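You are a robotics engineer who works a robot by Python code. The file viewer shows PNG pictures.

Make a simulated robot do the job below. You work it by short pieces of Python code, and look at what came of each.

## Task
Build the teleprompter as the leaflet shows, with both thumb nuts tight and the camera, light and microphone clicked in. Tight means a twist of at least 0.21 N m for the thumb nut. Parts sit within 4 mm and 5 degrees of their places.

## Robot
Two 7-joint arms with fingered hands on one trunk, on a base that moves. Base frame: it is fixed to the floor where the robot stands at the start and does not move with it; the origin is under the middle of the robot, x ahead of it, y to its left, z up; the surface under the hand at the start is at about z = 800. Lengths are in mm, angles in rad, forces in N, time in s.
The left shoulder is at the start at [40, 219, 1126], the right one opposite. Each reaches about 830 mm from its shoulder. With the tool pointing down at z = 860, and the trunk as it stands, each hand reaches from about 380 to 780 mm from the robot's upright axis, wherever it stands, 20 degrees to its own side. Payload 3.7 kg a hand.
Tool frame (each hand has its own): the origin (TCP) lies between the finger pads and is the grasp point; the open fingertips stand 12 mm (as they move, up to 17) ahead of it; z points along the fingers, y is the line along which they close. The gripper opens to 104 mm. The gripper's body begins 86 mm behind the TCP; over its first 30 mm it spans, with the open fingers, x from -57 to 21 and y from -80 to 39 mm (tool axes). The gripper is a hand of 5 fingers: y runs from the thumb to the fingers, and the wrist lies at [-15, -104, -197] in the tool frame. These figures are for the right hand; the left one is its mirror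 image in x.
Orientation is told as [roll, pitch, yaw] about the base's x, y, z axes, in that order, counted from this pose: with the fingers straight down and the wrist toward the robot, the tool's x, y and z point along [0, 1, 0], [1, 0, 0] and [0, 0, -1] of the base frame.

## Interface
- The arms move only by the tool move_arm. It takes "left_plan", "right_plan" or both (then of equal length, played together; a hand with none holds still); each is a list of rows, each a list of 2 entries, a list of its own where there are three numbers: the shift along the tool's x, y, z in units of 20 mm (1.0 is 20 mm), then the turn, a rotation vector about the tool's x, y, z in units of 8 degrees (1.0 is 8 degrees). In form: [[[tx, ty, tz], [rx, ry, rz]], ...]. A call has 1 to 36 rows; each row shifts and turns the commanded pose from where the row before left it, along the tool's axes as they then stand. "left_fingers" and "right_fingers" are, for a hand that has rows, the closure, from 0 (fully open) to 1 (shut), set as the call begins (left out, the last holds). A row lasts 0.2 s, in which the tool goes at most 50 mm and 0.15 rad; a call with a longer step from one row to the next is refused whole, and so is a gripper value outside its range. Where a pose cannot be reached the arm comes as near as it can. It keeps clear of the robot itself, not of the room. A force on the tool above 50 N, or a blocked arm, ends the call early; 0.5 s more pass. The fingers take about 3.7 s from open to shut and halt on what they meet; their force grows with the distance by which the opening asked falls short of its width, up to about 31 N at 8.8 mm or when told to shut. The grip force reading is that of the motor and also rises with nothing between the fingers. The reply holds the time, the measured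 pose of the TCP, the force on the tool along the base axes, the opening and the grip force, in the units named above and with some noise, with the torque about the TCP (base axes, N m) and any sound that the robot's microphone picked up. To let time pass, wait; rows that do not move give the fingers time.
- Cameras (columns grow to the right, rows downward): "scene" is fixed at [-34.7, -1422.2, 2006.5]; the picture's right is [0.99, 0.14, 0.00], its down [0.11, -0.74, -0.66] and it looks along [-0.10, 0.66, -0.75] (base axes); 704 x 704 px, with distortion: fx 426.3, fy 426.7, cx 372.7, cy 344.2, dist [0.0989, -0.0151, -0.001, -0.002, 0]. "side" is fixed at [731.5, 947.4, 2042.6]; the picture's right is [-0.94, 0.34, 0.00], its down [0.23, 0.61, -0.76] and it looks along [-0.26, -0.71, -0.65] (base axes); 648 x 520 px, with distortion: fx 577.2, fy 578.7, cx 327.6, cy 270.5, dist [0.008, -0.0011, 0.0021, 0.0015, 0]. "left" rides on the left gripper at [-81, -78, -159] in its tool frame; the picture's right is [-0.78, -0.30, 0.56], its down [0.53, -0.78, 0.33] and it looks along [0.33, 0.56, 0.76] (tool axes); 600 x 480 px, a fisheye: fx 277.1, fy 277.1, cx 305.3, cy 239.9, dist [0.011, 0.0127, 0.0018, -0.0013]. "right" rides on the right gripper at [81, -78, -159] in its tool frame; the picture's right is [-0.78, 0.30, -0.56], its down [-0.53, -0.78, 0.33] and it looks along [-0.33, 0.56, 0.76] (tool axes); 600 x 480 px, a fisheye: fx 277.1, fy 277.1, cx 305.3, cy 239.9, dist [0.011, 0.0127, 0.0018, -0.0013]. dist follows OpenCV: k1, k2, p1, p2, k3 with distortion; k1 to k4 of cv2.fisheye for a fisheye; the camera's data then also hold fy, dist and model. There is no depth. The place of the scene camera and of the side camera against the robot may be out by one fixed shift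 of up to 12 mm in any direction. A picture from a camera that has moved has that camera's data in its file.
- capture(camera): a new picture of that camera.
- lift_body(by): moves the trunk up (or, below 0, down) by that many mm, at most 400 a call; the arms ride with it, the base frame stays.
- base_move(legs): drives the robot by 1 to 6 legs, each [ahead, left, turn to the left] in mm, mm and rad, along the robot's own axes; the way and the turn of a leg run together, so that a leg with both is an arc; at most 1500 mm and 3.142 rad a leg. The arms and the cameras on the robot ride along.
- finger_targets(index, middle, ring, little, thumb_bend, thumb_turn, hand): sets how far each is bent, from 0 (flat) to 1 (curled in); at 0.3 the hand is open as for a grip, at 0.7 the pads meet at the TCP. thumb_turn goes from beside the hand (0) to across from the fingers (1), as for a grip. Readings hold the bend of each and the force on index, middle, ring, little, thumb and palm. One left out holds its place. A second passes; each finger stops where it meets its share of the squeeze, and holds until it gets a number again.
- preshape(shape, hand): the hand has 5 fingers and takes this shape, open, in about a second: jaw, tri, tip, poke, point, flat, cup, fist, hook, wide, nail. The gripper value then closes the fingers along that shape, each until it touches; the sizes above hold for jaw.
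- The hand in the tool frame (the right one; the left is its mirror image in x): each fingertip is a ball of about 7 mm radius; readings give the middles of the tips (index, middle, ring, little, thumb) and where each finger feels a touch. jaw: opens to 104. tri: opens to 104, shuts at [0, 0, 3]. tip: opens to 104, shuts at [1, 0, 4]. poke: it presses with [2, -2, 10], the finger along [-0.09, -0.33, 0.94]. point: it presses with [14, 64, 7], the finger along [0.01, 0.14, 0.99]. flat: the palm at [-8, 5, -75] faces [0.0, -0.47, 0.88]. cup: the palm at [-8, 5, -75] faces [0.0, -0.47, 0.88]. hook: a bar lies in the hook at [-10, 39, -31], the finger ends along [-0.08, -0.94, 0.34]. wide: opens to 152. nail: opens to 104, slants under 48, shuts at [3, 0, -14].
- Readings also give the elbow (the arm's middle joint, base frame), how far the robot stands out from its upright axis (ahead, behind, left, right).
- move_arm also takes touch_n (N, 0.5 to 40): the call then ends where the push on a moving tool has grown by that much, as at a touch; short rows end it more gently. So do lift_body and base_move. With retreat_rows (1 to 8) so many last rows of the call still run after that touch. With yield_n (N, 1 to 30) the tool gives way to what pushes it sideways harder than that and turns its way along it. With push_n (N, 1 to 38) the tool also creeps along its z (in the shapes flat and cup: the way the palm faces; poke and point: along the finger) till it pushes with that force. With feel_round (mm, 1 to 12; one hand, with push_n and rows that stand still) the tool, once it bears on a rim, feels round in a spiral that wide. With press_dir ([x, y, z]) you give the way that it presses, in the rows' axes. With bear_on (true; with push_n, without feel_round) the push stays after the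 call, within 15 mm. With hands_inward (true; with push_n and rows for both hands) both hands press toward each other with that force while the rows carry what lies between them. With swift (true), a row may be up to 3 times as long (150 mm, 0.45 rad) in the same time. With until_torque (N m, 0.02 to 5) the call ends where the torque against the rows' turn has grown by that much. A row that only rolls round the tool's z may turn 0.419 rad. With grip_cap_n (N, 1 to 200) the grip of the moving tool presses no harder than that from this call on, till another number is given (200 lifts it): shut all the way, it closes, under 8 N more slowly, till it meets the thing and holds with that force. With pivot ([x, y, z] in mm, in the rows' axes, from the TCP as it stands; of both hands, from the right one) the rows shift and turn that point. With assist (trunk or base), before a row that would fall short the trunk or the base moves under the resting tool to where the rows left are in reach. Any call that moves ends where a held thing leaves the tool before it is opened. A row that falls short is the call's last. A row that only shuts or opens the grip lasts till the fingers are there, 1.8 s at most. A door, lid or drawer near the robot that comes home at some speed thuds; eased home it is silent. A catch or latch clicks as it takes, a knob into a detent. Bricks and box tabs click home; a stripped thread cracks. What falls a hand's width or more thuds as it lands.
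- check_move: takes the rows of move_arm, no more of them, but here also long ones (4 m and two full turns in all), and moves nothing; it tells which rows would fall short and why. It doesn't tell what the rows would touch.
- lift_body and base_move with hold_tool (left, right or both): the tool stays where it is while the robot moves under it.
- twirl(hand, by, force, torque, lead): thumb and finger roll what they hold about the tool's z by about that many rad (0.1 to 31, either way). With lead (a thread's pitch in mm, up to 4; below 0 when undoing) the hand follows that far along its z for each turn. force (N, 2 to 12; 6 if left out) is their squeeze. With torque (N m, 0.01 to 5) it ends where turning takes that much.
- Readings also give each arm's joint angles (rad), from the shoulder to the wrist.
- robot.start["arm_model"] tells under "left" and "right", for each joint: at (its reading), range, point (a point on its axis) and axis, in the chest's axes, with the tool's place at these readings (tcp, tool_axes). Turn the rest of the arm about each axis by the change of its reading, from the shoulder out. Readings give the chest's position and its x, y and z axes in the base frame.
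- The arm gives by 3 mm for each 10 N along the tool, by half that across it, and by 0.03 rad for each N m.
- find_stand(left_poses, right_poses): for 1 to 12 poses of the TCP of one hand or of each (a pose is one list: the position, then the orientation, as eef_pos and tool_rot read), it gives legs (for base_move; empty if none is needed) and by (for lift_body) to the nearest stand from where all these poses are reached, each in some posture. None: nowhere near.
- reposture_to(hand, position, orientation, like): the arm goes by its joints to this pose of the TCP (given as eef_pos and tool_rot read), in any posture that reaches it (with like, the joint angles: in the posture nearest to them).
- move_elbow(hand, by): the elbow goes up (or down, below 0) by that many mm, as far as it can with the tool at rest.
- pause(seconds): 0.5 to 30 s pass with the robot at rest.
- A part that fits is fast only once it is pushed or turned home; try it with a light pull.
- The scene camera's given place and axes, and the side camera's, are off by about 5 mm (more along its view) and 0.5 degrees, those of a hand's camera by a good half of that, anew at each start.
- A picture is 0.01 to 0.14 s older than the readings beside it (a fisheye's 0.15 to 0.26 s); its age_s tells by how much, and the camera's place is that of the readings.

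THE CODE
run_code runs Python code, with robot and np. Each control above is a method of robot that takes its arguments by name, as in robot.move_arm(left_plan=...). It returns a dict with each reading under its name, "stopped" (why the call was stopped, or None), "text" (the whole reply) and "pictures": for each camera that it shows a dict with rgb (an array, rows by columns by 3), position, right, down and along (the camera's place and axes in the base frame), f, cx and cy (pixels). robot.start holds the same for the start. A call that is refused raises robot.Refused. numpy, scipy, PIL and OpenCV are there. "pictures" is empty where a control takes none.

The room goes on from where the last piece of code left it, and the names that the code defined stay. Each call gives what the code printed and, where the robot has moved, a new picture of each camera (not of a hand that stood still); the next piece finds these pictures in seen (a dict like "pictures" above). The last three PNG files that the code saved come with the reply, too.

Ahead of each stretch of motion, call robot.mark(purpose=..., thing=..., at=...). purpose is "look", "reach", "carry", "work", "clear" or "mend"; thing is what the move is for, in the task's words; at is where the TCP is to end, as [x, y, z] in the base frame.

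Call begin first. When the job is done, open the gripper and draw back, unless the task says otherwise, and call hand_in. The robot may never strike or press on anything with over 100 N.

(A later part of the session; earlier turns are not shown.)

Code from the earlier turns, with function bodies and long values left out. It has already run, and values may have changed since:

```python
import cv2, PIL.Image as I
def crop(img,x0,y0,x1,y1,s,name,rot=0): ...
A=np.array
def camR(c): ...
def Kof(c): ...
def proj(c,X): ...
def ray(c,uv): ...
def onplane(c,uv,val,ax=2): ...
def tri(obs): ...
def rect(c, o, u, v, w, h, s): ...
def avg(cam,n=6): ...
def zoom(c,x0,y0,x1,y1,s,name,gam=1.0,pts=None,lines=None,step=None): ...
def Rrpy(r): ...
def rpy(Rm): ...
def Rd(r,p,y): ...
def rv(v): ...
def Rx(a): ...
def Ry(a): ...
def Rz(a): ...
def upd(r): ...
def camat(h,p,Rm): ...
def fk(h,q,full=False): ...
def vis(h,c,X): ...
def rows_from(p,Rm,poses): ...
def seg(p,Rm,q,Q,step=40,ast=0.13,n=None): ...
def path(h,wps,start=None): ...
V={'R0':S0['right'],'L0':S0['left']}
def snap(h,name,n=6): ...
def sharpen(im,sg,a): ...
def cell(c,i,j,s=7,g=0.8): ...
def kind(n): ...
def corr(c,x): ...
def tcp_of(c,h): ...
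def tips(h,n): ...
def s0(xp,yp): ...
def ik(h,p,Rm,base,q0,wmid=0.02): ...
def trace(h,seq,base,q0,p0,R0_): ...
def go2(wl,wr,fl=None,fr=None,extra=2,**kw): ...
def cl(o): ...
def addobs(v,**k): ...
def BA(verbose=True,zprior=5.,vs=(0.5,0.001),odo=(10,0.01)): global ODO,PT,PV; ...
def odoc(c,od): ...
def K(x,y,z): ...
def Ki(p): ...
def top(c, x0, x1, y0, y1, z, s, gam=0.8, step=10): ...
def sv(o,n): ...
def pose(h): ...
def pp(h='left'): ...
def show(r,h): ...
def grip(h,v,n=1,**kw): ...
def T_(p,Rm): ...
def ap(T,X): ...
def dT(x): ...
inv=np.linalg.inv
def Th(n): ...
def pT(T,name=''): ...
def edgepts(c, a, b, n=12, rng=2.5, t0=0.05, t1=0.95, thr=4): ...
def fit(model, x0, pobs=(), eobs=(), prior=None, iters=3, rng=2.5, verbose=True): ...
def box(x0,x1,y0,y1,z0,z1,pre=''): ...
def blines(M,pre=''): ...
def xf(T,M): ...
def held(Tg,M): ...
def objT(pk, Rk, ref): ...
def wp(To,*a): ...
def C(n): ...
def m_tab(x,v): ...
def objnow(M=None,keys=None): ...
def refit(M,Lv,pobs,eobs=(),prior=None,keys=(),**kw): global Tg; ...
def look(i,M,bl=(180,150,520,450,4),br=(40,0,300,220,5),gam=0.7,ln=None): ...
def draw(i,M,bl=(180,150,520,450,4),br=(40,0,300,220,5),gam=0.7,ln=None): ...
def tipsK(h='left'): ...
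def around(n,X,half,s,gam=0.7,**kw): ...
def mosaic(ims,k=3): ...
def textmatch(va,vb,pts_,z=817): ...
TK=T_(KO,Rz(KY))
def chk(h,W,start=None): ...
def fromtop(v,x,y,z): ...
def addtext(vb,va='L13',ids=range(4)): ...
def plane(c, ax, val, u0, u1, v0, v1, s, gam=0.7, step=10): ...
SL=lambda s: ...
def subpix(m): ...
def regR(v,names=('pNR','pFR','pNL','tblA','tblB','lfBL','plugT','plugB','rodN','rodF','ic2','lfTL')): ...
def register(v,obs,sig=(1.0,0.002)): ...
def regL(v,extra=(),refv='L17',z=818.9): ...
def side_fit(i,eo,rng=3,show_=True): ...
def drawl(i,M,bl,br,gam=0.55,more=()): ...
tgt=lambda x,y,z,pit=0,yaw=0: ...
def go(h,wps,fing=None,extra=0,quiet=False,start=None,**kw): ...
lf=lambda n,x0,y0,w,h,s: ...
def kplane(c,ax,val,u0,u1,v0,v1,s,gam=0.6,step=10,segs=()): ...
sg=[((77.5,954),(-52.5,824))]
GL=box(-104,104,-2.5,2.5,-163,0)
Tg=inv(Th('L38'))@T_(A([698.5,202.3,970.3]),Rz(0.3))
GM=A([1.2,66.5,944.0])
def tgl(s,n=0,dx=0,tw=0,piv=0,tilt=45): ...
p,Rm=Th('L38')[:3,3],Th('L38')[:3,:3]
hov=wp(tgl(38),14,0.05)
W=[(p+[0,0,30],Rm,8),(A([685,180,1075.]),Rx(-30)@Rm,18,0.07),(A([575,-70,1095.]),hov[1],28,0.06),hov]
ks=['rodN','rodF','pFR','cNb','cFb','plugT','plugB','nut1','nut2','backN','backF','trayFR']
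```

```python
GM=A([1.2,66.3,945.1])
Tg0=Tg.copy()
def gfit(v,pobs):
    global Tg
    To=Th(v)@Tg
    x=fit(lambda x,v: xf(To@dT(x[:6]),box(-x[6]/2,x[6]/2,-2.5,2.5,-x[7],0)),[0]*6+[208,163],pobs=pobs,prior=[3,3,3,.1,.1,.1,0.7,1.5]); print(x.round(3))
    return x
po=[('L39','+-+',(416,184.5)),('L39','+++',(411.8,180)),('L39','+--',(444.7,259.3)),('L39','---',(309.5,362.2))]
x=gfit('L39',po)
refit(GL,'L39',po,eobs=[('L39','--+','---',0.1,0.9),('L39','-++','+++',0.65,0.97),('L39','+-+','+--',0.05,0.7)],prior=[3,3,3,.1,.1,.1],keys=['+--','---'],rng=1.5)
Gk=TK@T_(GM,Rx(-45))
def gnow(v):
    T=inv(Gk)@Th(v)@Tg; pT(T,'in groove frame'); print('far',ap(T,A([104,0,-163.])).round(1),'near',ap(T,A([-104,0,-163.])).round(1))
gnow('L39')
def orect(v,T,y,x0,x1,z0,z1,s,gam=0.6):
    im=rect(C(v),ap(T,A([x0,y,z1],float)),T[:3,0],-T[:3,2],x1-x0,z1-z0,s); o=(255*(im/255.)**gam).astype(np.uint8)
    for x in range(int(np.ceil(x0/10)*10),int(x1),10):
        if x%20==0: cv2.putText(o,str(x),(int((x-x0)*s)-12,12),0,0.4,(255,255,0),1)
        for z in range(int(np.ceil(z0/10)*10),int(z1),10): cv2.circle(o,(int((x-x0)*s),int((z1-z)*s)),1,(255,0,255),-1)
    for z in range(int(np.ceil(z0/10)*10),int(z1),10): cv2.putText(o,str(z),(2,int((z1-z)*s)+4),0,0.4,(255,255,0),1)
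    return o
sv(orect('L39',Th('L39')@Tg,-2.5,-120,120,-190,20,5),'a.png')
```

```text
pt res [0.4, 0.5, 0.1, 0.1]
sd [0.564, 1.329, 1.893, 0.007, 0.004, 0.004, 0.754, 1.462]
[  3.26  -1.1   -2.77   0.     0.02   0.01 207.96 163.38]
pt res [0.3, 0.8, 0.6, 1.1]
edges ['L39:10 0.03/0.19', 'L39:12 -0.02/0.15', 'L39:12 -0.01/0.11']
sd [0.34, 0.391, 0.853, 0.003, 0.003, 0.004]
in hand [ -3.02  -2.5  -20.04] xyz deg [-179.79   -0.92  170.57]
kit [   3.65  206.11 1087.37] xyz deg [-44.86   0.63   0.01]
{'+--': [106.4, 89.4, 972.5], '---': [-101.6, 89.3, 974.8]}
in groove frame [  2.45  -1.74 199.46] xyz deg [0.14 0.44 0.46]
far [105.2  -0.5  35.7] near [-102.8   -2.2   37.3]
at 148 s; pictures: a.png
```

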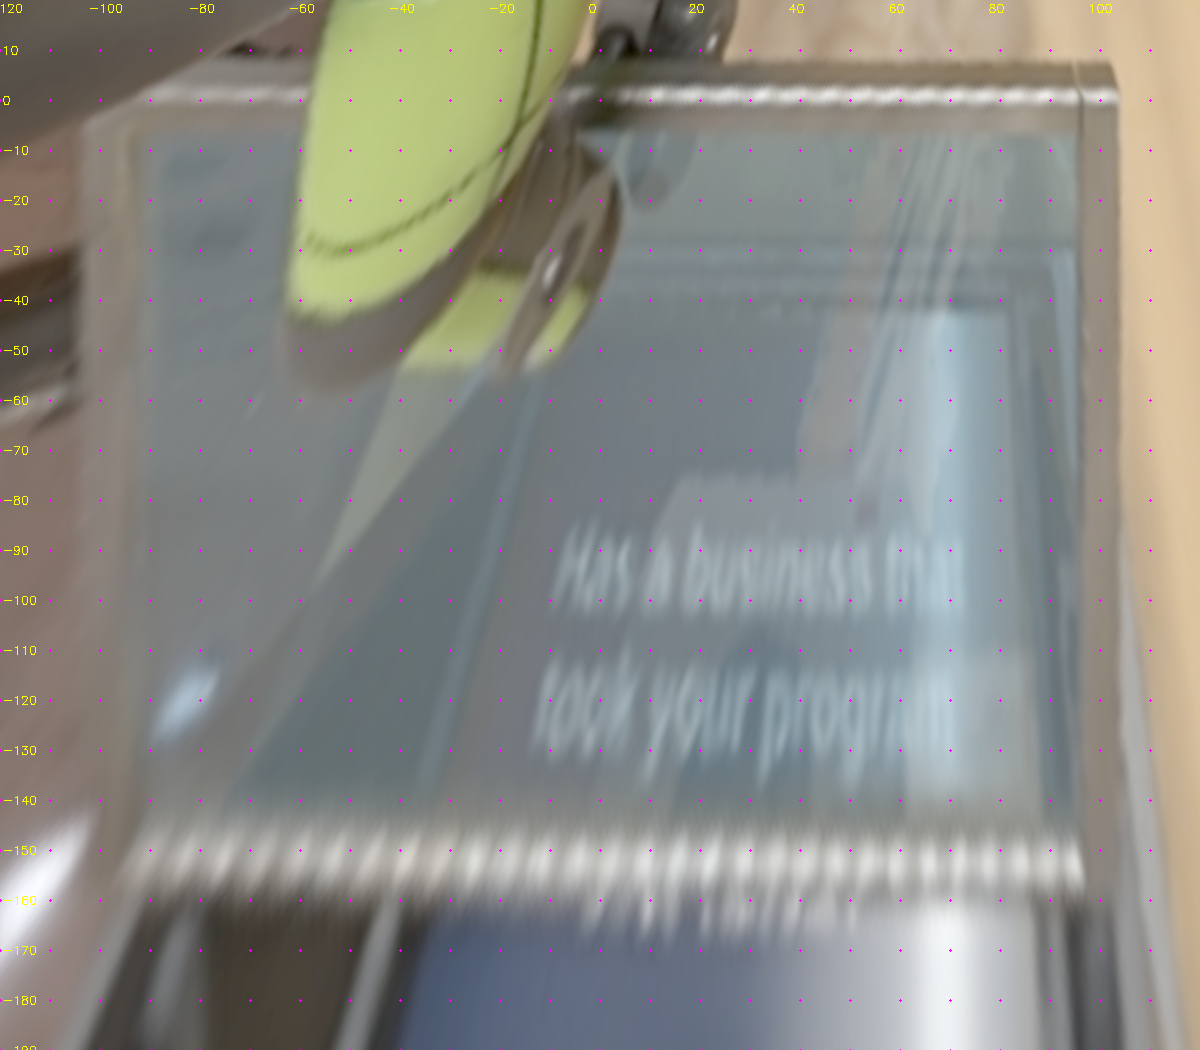

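```python
W=[wp(tgl(22,0,4.5,0,-2.5),6,0.02),wp(tgl(14.5,0,4.5,0,-2.5),4,0.02),wp(tgl(14,0,-0.5,0,-2.3),3,0.02),wp(tgl(7,0,0,0,-0.3),4,0.015)]
r=go('left',W,extra=3,start='L39',touch_n=2.5)
snap('left','L40'); snap('right','R40'); regR('R40')
def regT(v,refv,names,half=7,rng=5,thr=0.85):
    # register view v against registered view refv with plane-warped patches round landmarks
    ob=[]
    for n in names:
        X=PT[n] if isinstance(n,str) else n
        c0=C(refv); d=X-c0['position']; L=np.linalg.norm(d); d/=L; u=np.cross(d,[0.3,0.5,0.81]); u/=np.linalg.norm(u); w=np.cross(d,u); m=L/277/2
        g=lambda c,h: cv2.cvtColor(rect(c,X-(u+w)*h*2*m,u,w,(4*h+1.01)*m,(4*h+1.01)*m,1/m),cv2.COLOR_RGB2GRAY).astype(np.float32)
        try: mx,dx,dy=subpix(cv2.matchTemplate(g(C(v),half+rng),g(c0,half),cv2.TM_CCOEFF_NORMED))
        except Exception: continue
        if mx>thr: ob.append((X,proj(C(v),X+u*(dx-2*rng)*m+w*(dy-2*rng)*m)[0]))
    register(v,ob,sig=(1.5,0.002))
PT['dot']=tri([(C('R39'),(249,117.3)),(C('L39'),(455.7,358.7))])[0]; PT['gTB']=K(110.7,-72.4,954.2); PT['rTB']=K(-104.6,-72.8,954.2); print(Ki(PT['dot']))
LM=['rodN','rodF','plugT','plugB','nut1','nut2','backN','trayFR','dot']
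regT('L40','L39',LM)
gnow('L40')
ln=blines(xf(Th('L40')@Tg,GL))
sv(mosaic([zoom(C('L40'),290,335,340,385,13,None,0.5),zoom(C('L40'),420,235,470,285,13,None,0.5),zoom(C('R40'),210,-5,260,45,13,None,0.5),zoom(C('R40'),60,-5,110,45,13,None,0.5)],2),'a.png')
zoom(C('R40'),40,-10,320,130,4.6,'b.png',0.55,lines=ln)
```

```text
t 150.3 stop None | pos [ 551.5 -152.7 1049.1] rpy [-10.31  44.12  77.46] F [-0.03  0.08 -0.89] T [0.06 0.   0.  ] open 0.2 grip 31.1 ff [19.3  5.3  4.6  0.  28.3  0. ]
    left_touch: [[-6.8, 1.9, 3.4], [9.0, 0.2, 3.3], [27.3, -3.5, 0.4], -, [0.4, -3.9, 2.0]]
reg R40 10 [-0.73 -0.53  1.41] [-0.04 -0.06 -0.03] max res 0.1
[  37.56 -101.2   917.18]
reg L40 9 [-0.5   1.16 -1.04] [-0.02  0.03 -0.06] max res 1.2
in groove frame [ -0.17  -1.85 169.71] xyz deg [ 0.15 -0.23  0.18]
far [104.5  -1.1   7.1] near [-103.5   -1.7    6.3]
at 150 s; pictures: scene, left, side, a.png, b.png
```

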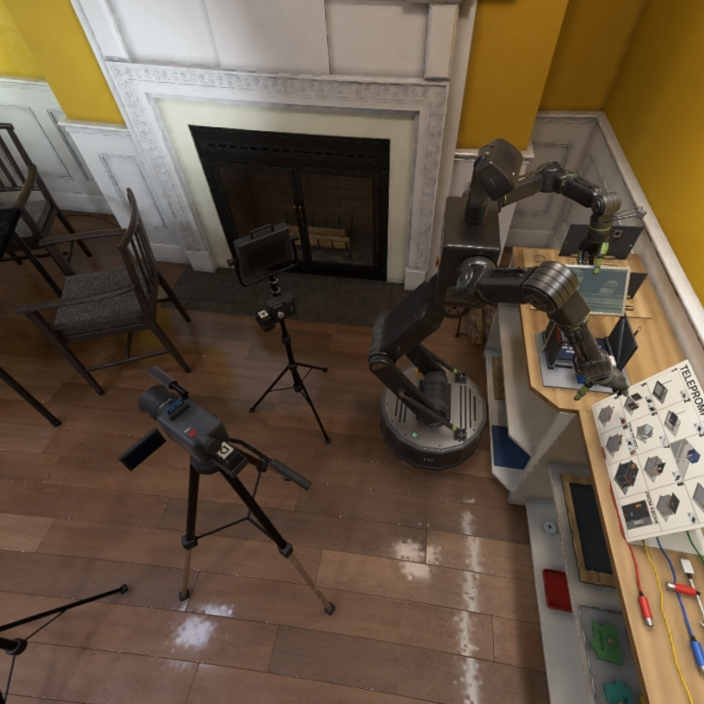

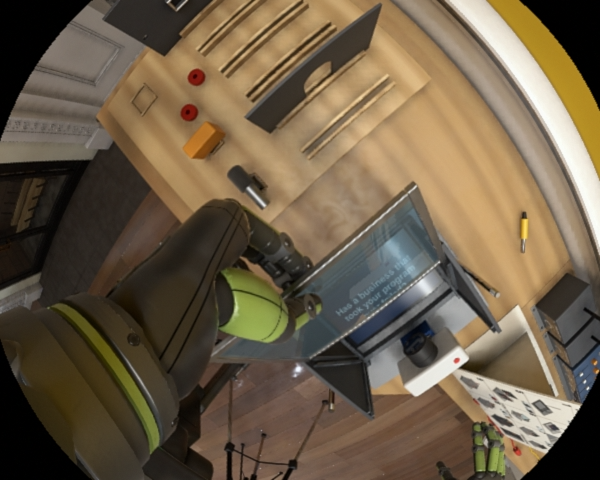

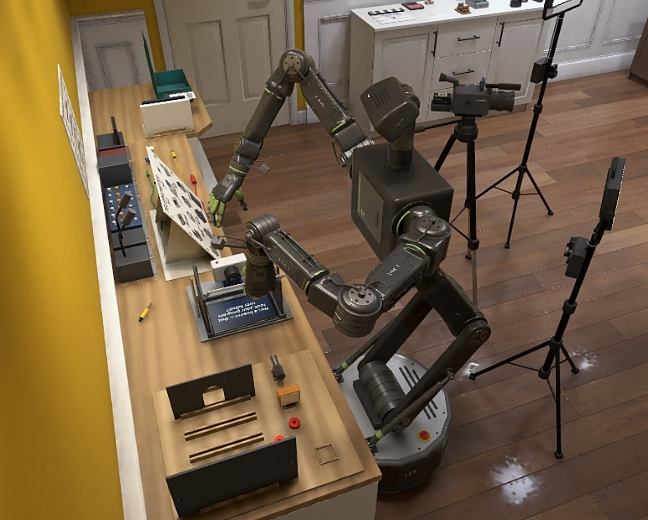

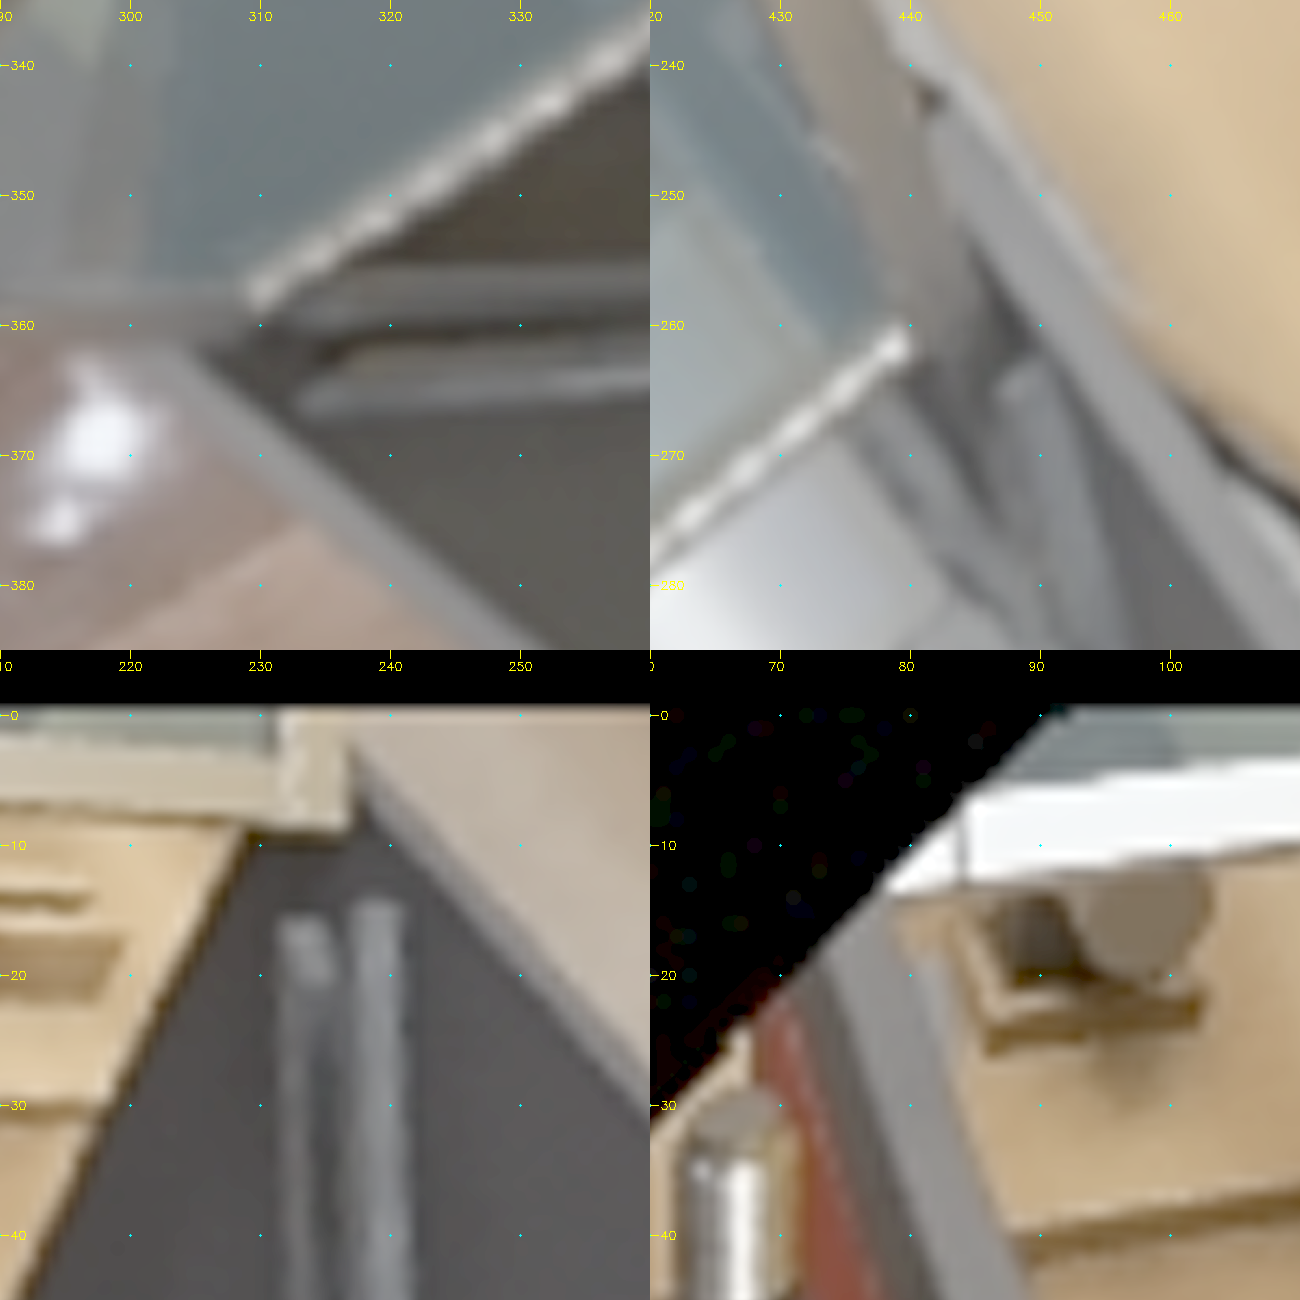

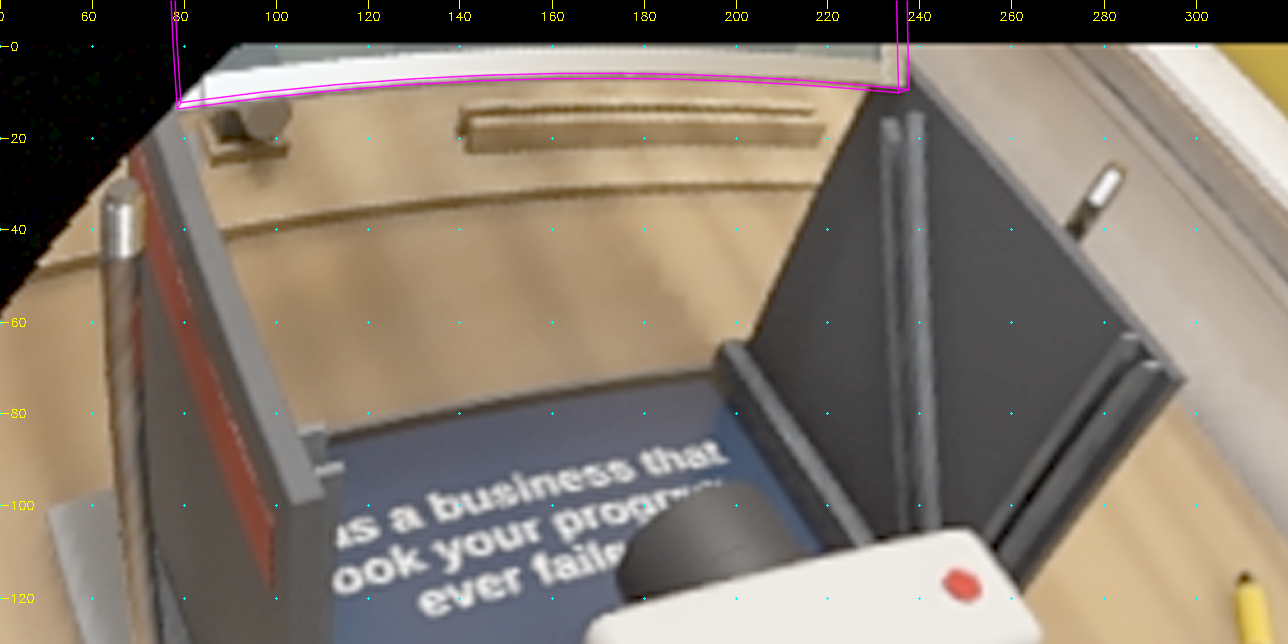

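```python
sv(zoom(C('L40'),400,170,430,200,15,None,0.6),'b.png')
po=[('L40','+-+',(416.3,185)),('L40','+--',(445,258.8)),('L40','---',(308.5,361.3)),('R40','+--',(236.8,8.6))]
Tg1=Tg.copy()
refit(GL,'L40',po,eobs=[('L40','--+','---',0.1,0.9),('L40','-++','+++',0.65,0.97),('L40','+-+','+--',0.05,0.6),('R40','-+-','++-',0.2,0.9)],prior=[3,3,3,.1,.1,.1],keys=['+--','---'],rng=1.5)
gnow('L40')
def ribs(xw,sg_):
    o=[]
    for n0,n1 in ((-6.6,-3.1),(3.1,6.6)):
        for x in (xw,xw+5*sg_):
            for n in (n0,n1): o.append((ap(Gk,A([x,n,-14.])),ap(Gk,A([x,n,-40.]))))
    return o
gl=[(ap(Th('L40')@Tg,A([x,n,-150.])),ap(Th('L40')@Tg,A([x,n,-178.]))) for x in (-104,104) for n in (-2.5,2.5)]
ln=ribs(-105.7,1)+ribs(106.5,-1)+gl
sv(mosaic([zoom(C('L40'),295,345,345,375,26,None,0.5,lines=ln),zoom(C('R40'),210,0,260,60,26,None,0.5,lines=ln)[::2]],1),'a.png')
print(Ki(onplane(C('R40'),(110,97.8),954.2)) if True else 0)
```

```text
pt res [1.4, 1.2, 0.8, 1.1]
edges ['L40:9 -0.07/0.22', 'L40:12 0.06/0.18', 'L40:12 0.00/0.23', 'R40:12 -0.01/0.39']
sd [0.2, 0.175, 0.209, 0.003, 0.003, 0.002]
in hand [ -0.43  -1.5  -22.06] xyz deg [-179.21   -0.51  171.79]
kit [  -1.4   187.38 1066.81] xyz deg [-44.25  -1.19  -0.28]
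{'+--': [104.4, 71.3, 954.0], '---': [-103.5, 72.4, 949.7]}
in groove frame [ -2.6   -0.45 171.68] xyz deg [ 0.76 -0.64 -1.04]
far [103.3  -0.2   9.9] near [-104.7    3.6    7.5]
[-105.16  -72.85  954.2 ]
at 150 s; pictures: b.png, a.png
```

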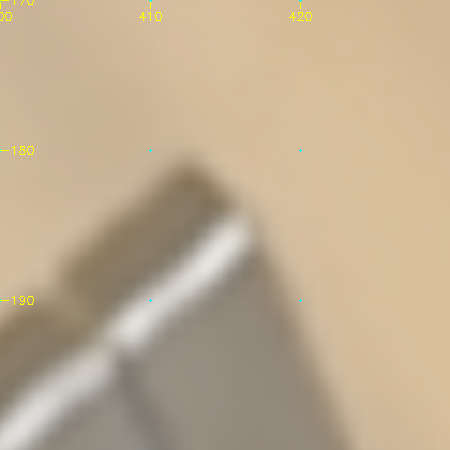

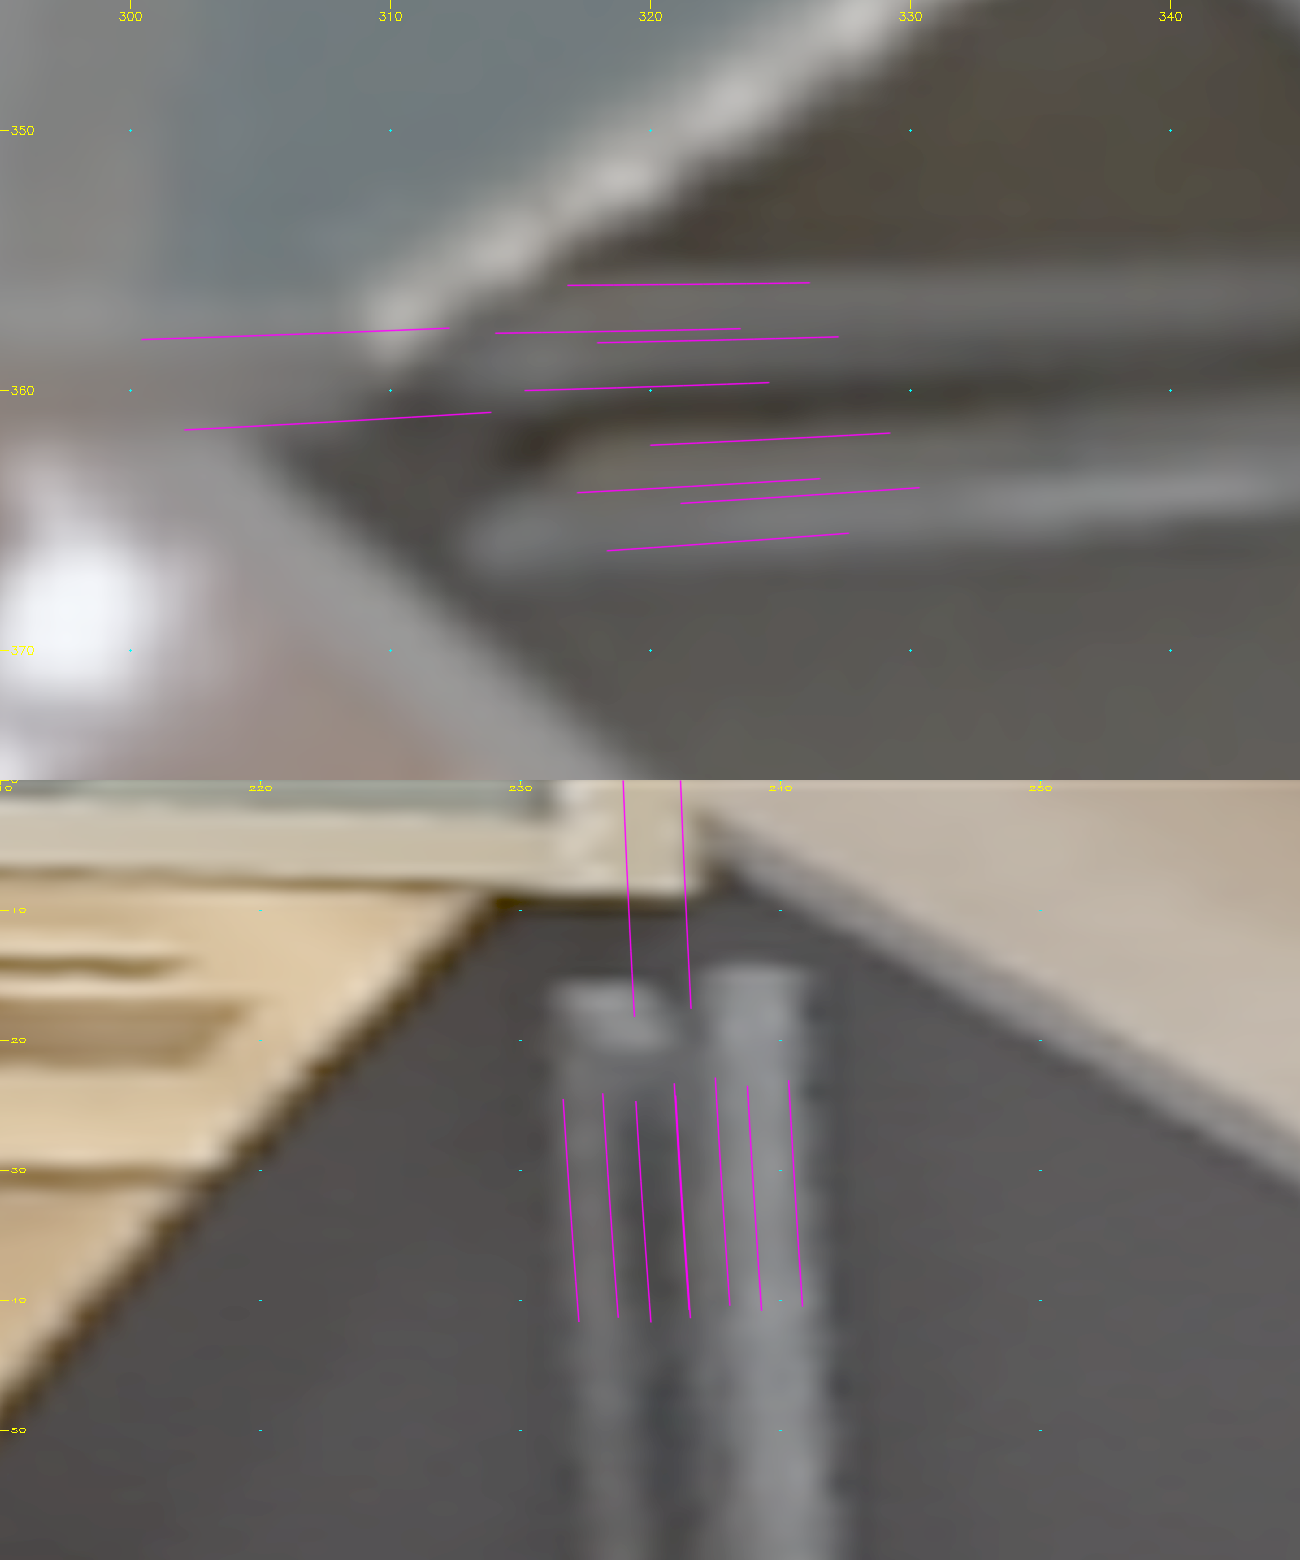

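```python
GL['jN']=A([-96,-2.5,-163.])
refit(GL,'L40',po+[('R40','jN',(84.1,12.3))],eobs=[('L40','--+','---',0.1,0.9),('L40','-++','+++',0.65,0.97),('L40','+-+','+--',0.05,0.6),('R40','-+-','++-',0.2,0.9)],prior=[3,3,3,.1,.1,.1],keys=['+--','---'],rng=1.5)
gnow('L40')
W=[wp(tgl(4,0.3,0),3,0.012),wp(tgl(-25,0.3,0),4,0.02)]
r=go('left',W,extra=2,start='L40',touch_n=2.5)
snap('left','L41'); snap('right','R41'); regR('R41')
sv(mosaic([zoom(C('L41'),280,335,340,395,11,None,0.5),zoom(C('L41'),415,230,475,290,11,None,0.5),zoom(C('R41'),205,0,265,60,11,None,0.5),zoom(C('R41'),60,0,120,60,11,None,0.5)],2),'a.png')
```

```text
pt res [1.4, 1.2, 0.8, 1.1, 0.9]
edges ['L40:9 -0.05/0.23', 'L40:12 0.05/0.15', 'L40:12 -0.01/0.23', 'R40:12 -0.02/0.39']
sd [0.207, 0.175, 0.212, 0.003, 0.002, 0.002]
in hand [ -0.48  -1.5  -22.05] xyz deg [-179.21   -0.53  171.79]
kit [  -1.35  187.37 1066.81] xyz deg [-44.25  -1.18  -0.29]
{'+--': [104.4, 71.3, 954.0], '---': [-103.6, 72.4, 949.7]}
in groove frame [ -2.55  -0.45 171.67] xyz deg [ 0.76 -0.63 -1.04]
far [103.2  -0.2   9.8] near [-104.7    3.6    7.6]
t 153.1 stop None | pos [ 557.  -178.7 1026. ] rpy [-9.45 44.98 78.21] F [ 0.37  0.09 -1.11] T [0.05 0.03 0.02] open 0.2 grip 30.8 ff [19.2  5.   4.4  0.  28.   0. ]
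    left_touch: [[-6.7, 2.0, 4.4], [9.3, 0.3, 2.4], [27.4, -2.5, -0.2], -, [1.1, -4.1, 2.2]]
reg R41 9 [-0.76 -0.7   1.43] [-0.   -0.07 -0.02] max res 0.2
at 153 s; pictures: scene, left, side, a.png
```

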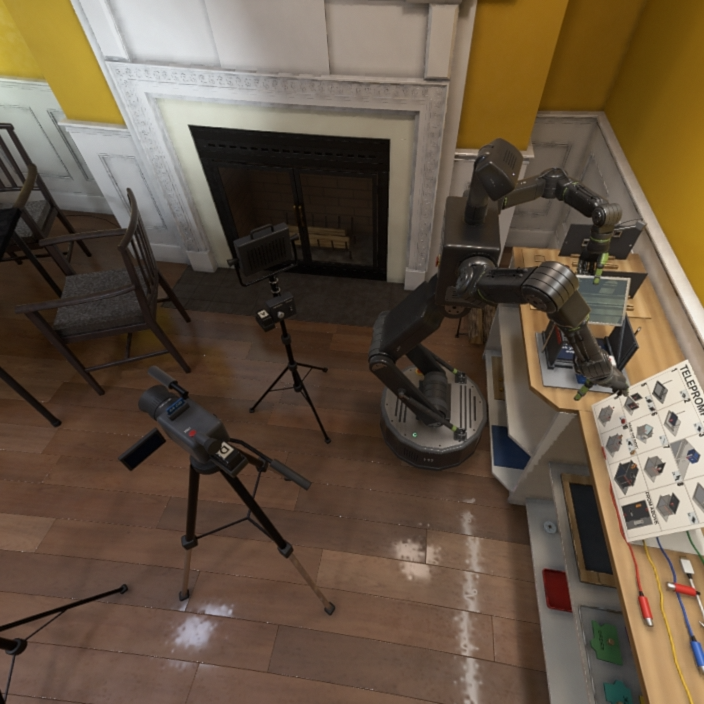

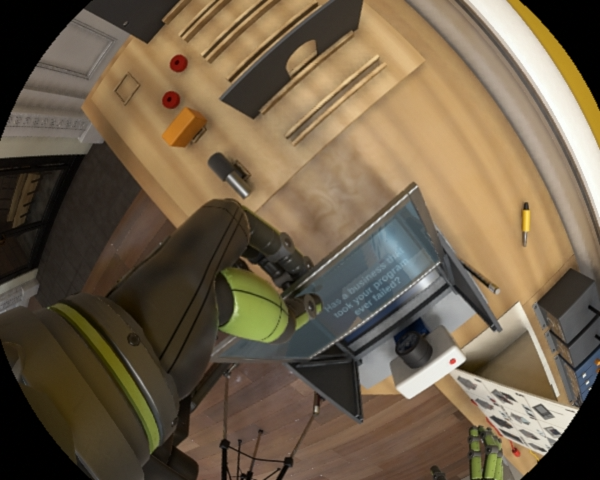

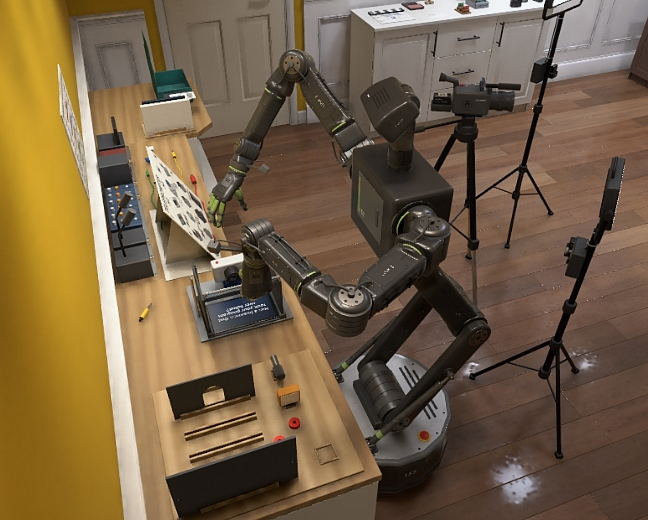

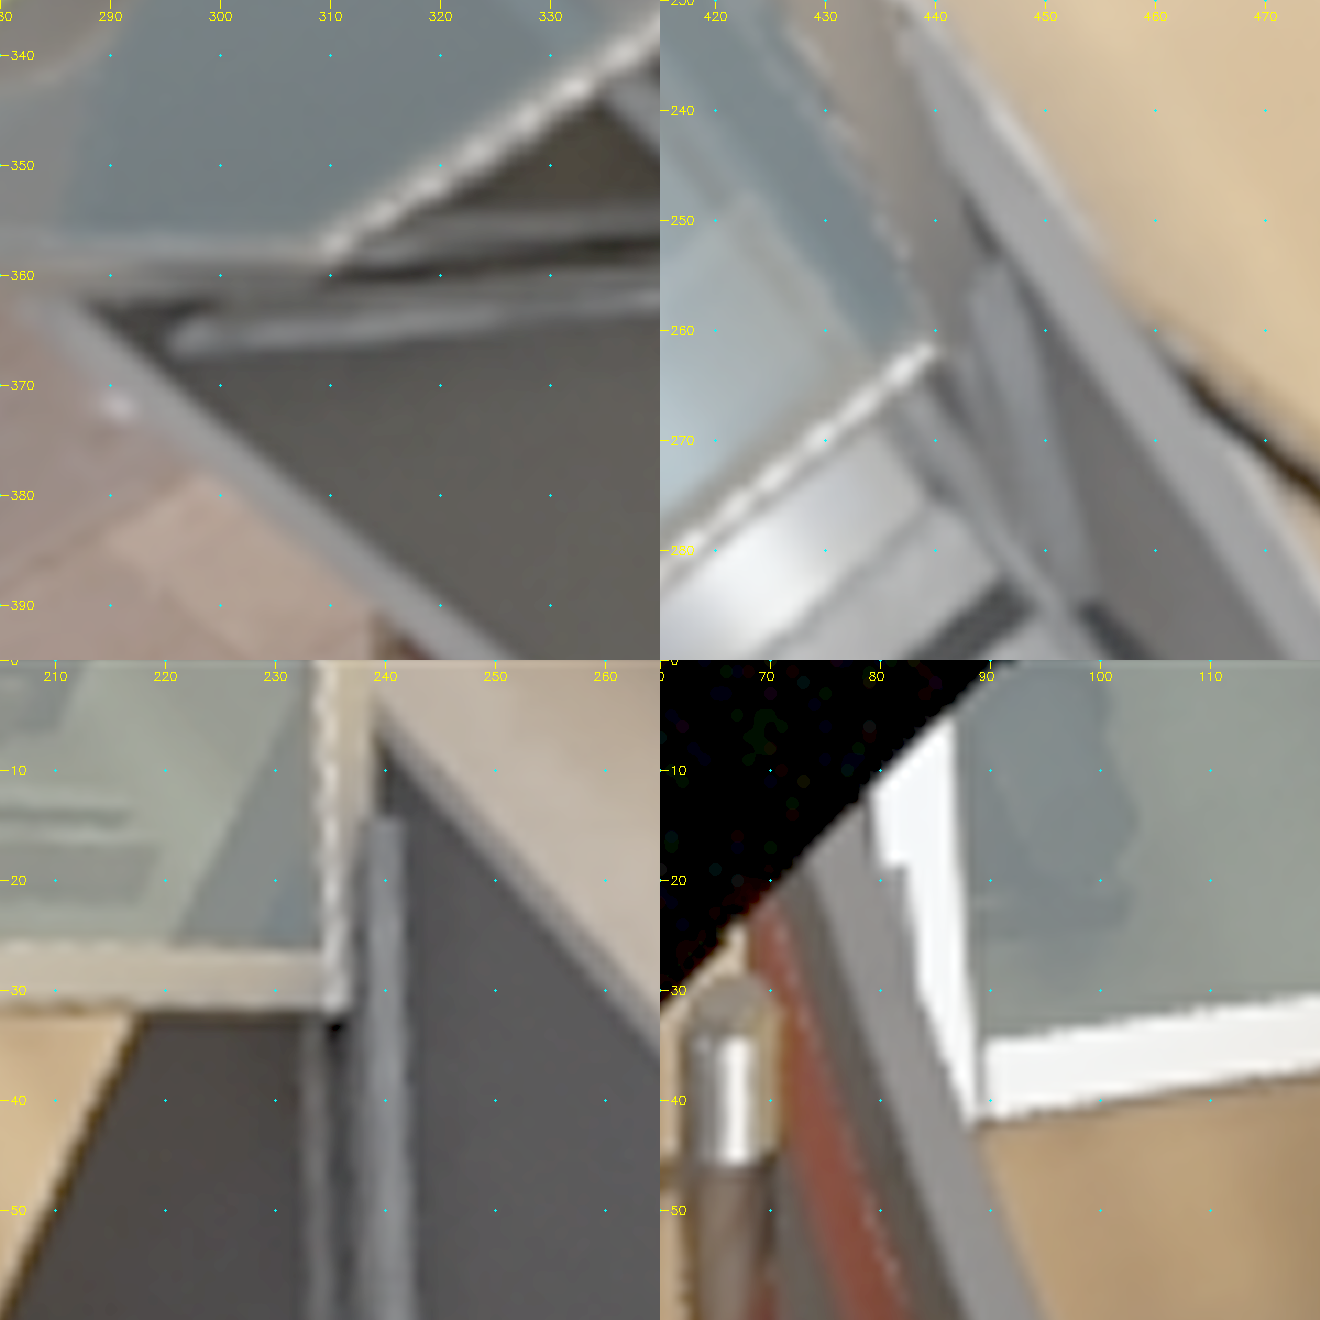

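```python
gnow('L41'); regT('L41','L39',LM)
W=[wp(tgl(-45,0.3,-0.8),5,0.02),wp(tgl(-177,0.3,-0.8),5,0.02)]
r=go('left',W,extra=2,start='L41',touch_n=4)
snap('left','L42'); snap('right','R42'); regR('R42'); gnow('L42')
zoom(C('R42'),40,-10,320,210,4.4,'a.png',0.6); zoom(C('L42'),180,140,520,450,3.6,'b.png',0.55)
```

```text
in groove frame [  0.84   1.25 137.52] xyz deg [ 0.13 -0.02 -0.35]
far [104.9   1.  -25.4] near [-103.1    2.2  -25.5]
reg L41 9 [ 0.58 -0.2   0.41] [-0.06 -0.03 -0.09] max res 0.4
t 159.2 stop stopped in row 28 (left hand): the force on the tool changed by as much as was asked; the commanded pose now lies on the row's line, as far along as the tool got | pos [ 552.7 -267.2  935.3] rpy [-8.65 45.32 79.18] F [-0.7  0.8 -1.5] T [0.04 0.   0.02] open 0.2 grip 31.0 ff [19.9  4.3  4.4  0.1 27.4  0.2]
    left_touch: [[-7.0, 2.4, 4.0], [9.0, 0.3, 3.9], [26.5, -2.8, 0.1], -, [0.0, -4.3, 2.2]]
    stopped in row 28 (left hand): the force on the tool changed by as much as was asked; the commanded pose now lies on the row's line, as far along as the tool got
reg R42 10 [-0.6  -0.43  1.78] [-0.03 -0.05  0.04] max res 0.1
in groove frame [-1.13 -1.43 11.32] xyz deg [-0.22  0.13  0.27]
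far [ 102.5   -1.6 -151.9] near [-105.5   -2.5 -151.4]
at 159 s; pictures: scene, left, side, a.png, b.png
```

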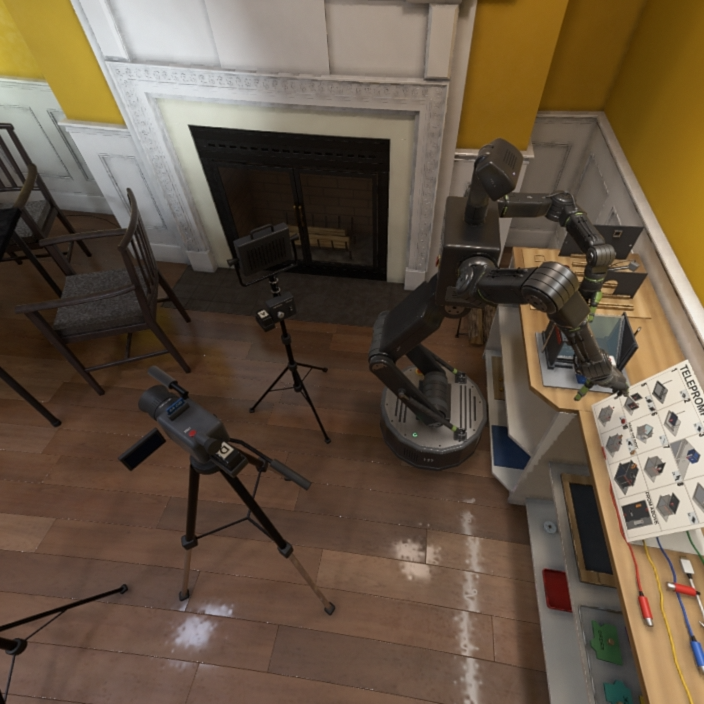

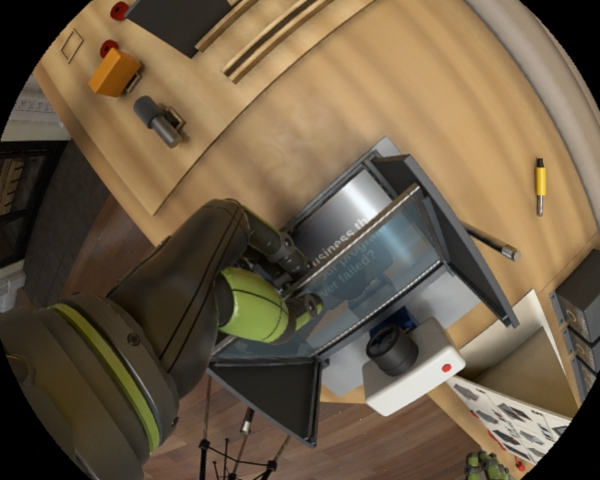

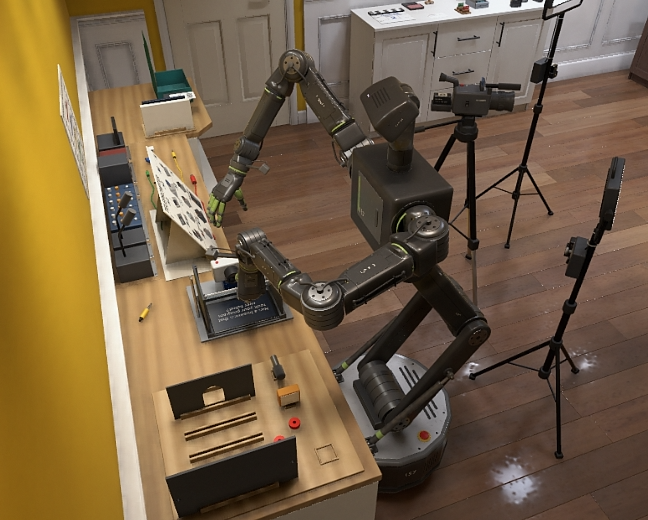

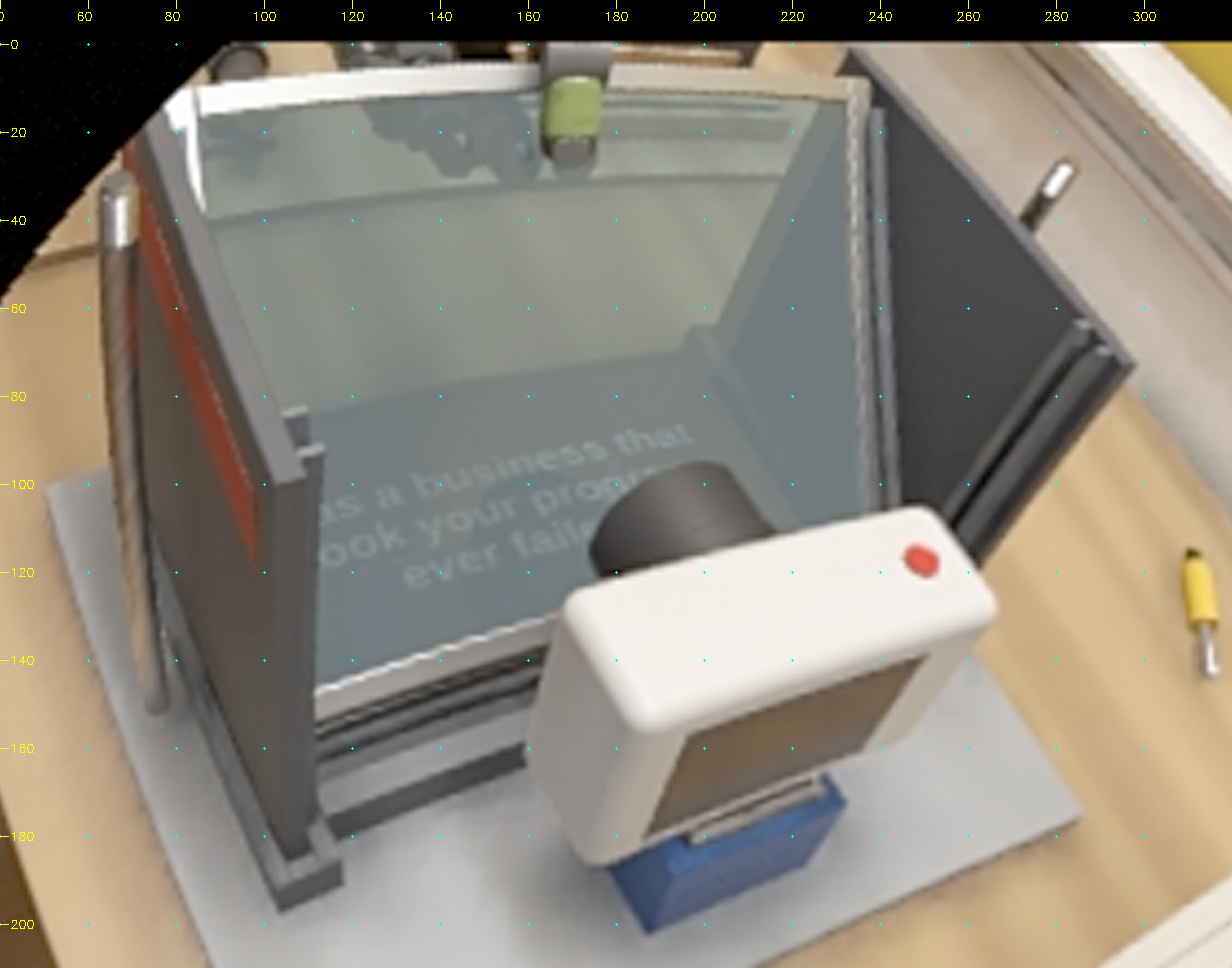

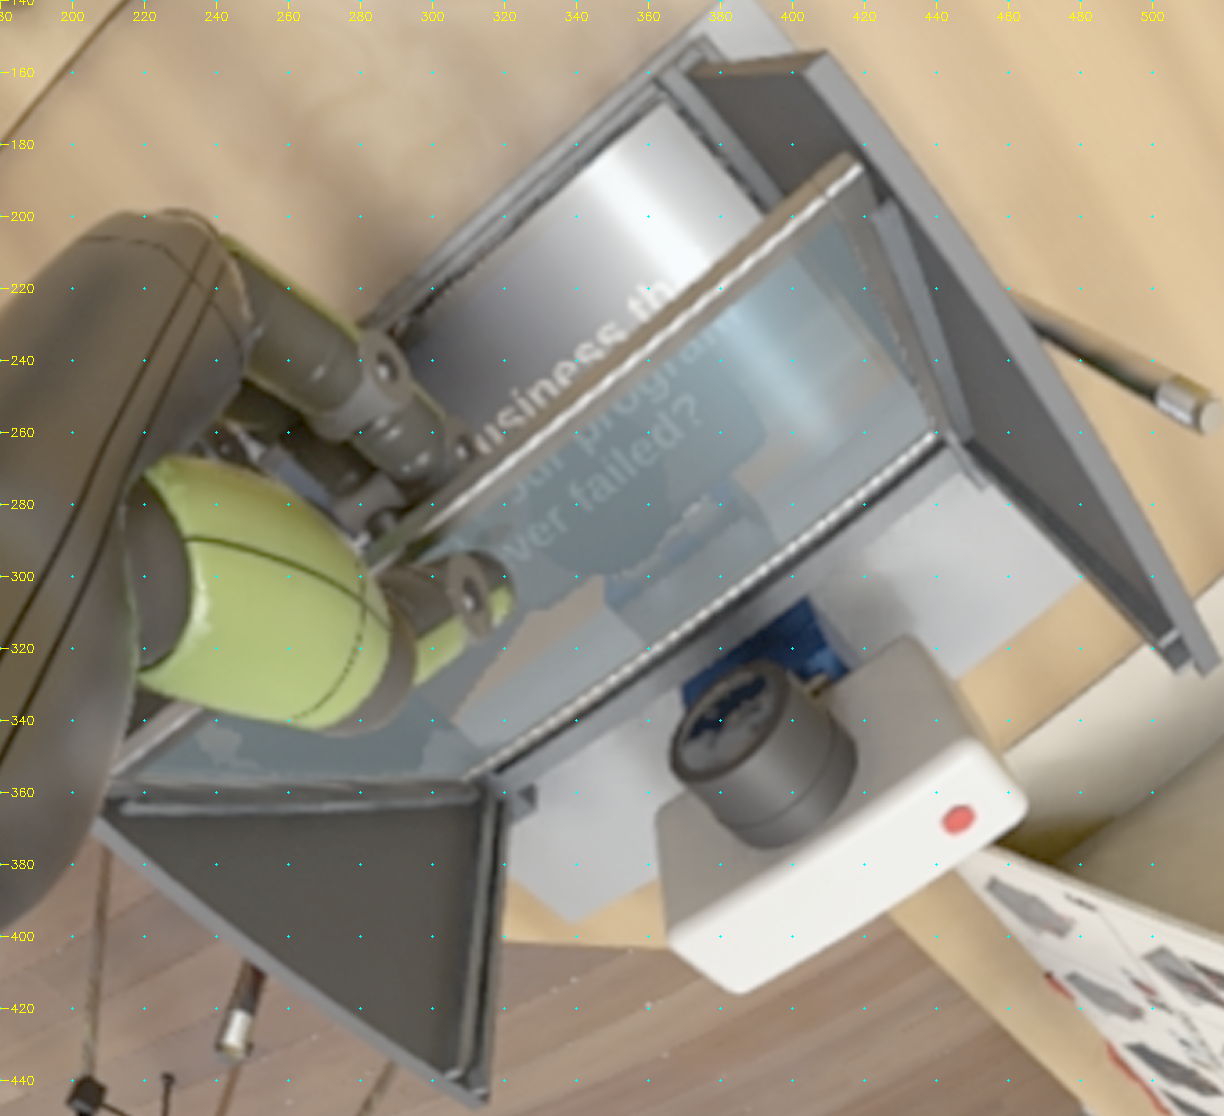

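```python
sg2=[((66.3-0.7071*s-6,945.1-0.7071*s+6),(66.3-0.7071*s+6,945.1-0.7071*s-6)) for s in (152,160)]
ims=[kplane(C(n),0,102.3,-80,0,810,890,8,0.5,segs=sg2) for n in ['L35','L34','L31','L29']]
sv(mosaic(ims,2),'a.png')
sv(mosaic([V[n]['rgb'] for n in ['L24','L25','L30','L28']],2),'b.png')
X=onplane(C('R42'),(237,7.4),104.3+554.2,0) if False else None
d=ray(C('R42'),(237.2,7.4))[0]; o=C('R42')['position']; Gi=inv(Gk); o2=ap(Gi,o); d2=Gi[:3,:3]@d; print('far top',o2+d2*(-2.5-o2[1])/d2[1])
d=ray(C('R42'),(84,9))[0]; d2=Gi[:3,:3]@d; print('near top',o2+d2*(-2.5-o2[1])/d2[1])
d=ray(C('R42'),(112,150.7))[0]; d2=Gi[:3,:3]@d; print('bottom',o2+d2*(-2.5-o2[1])/d2[1])
```

```text
far top [104.46  -2.5   10.51]
near top [-98.29  -2.5    9.58]
bottom [ -91.5    -2.5  -150.77]
at 159 s; pictures: a.png, b.png
```

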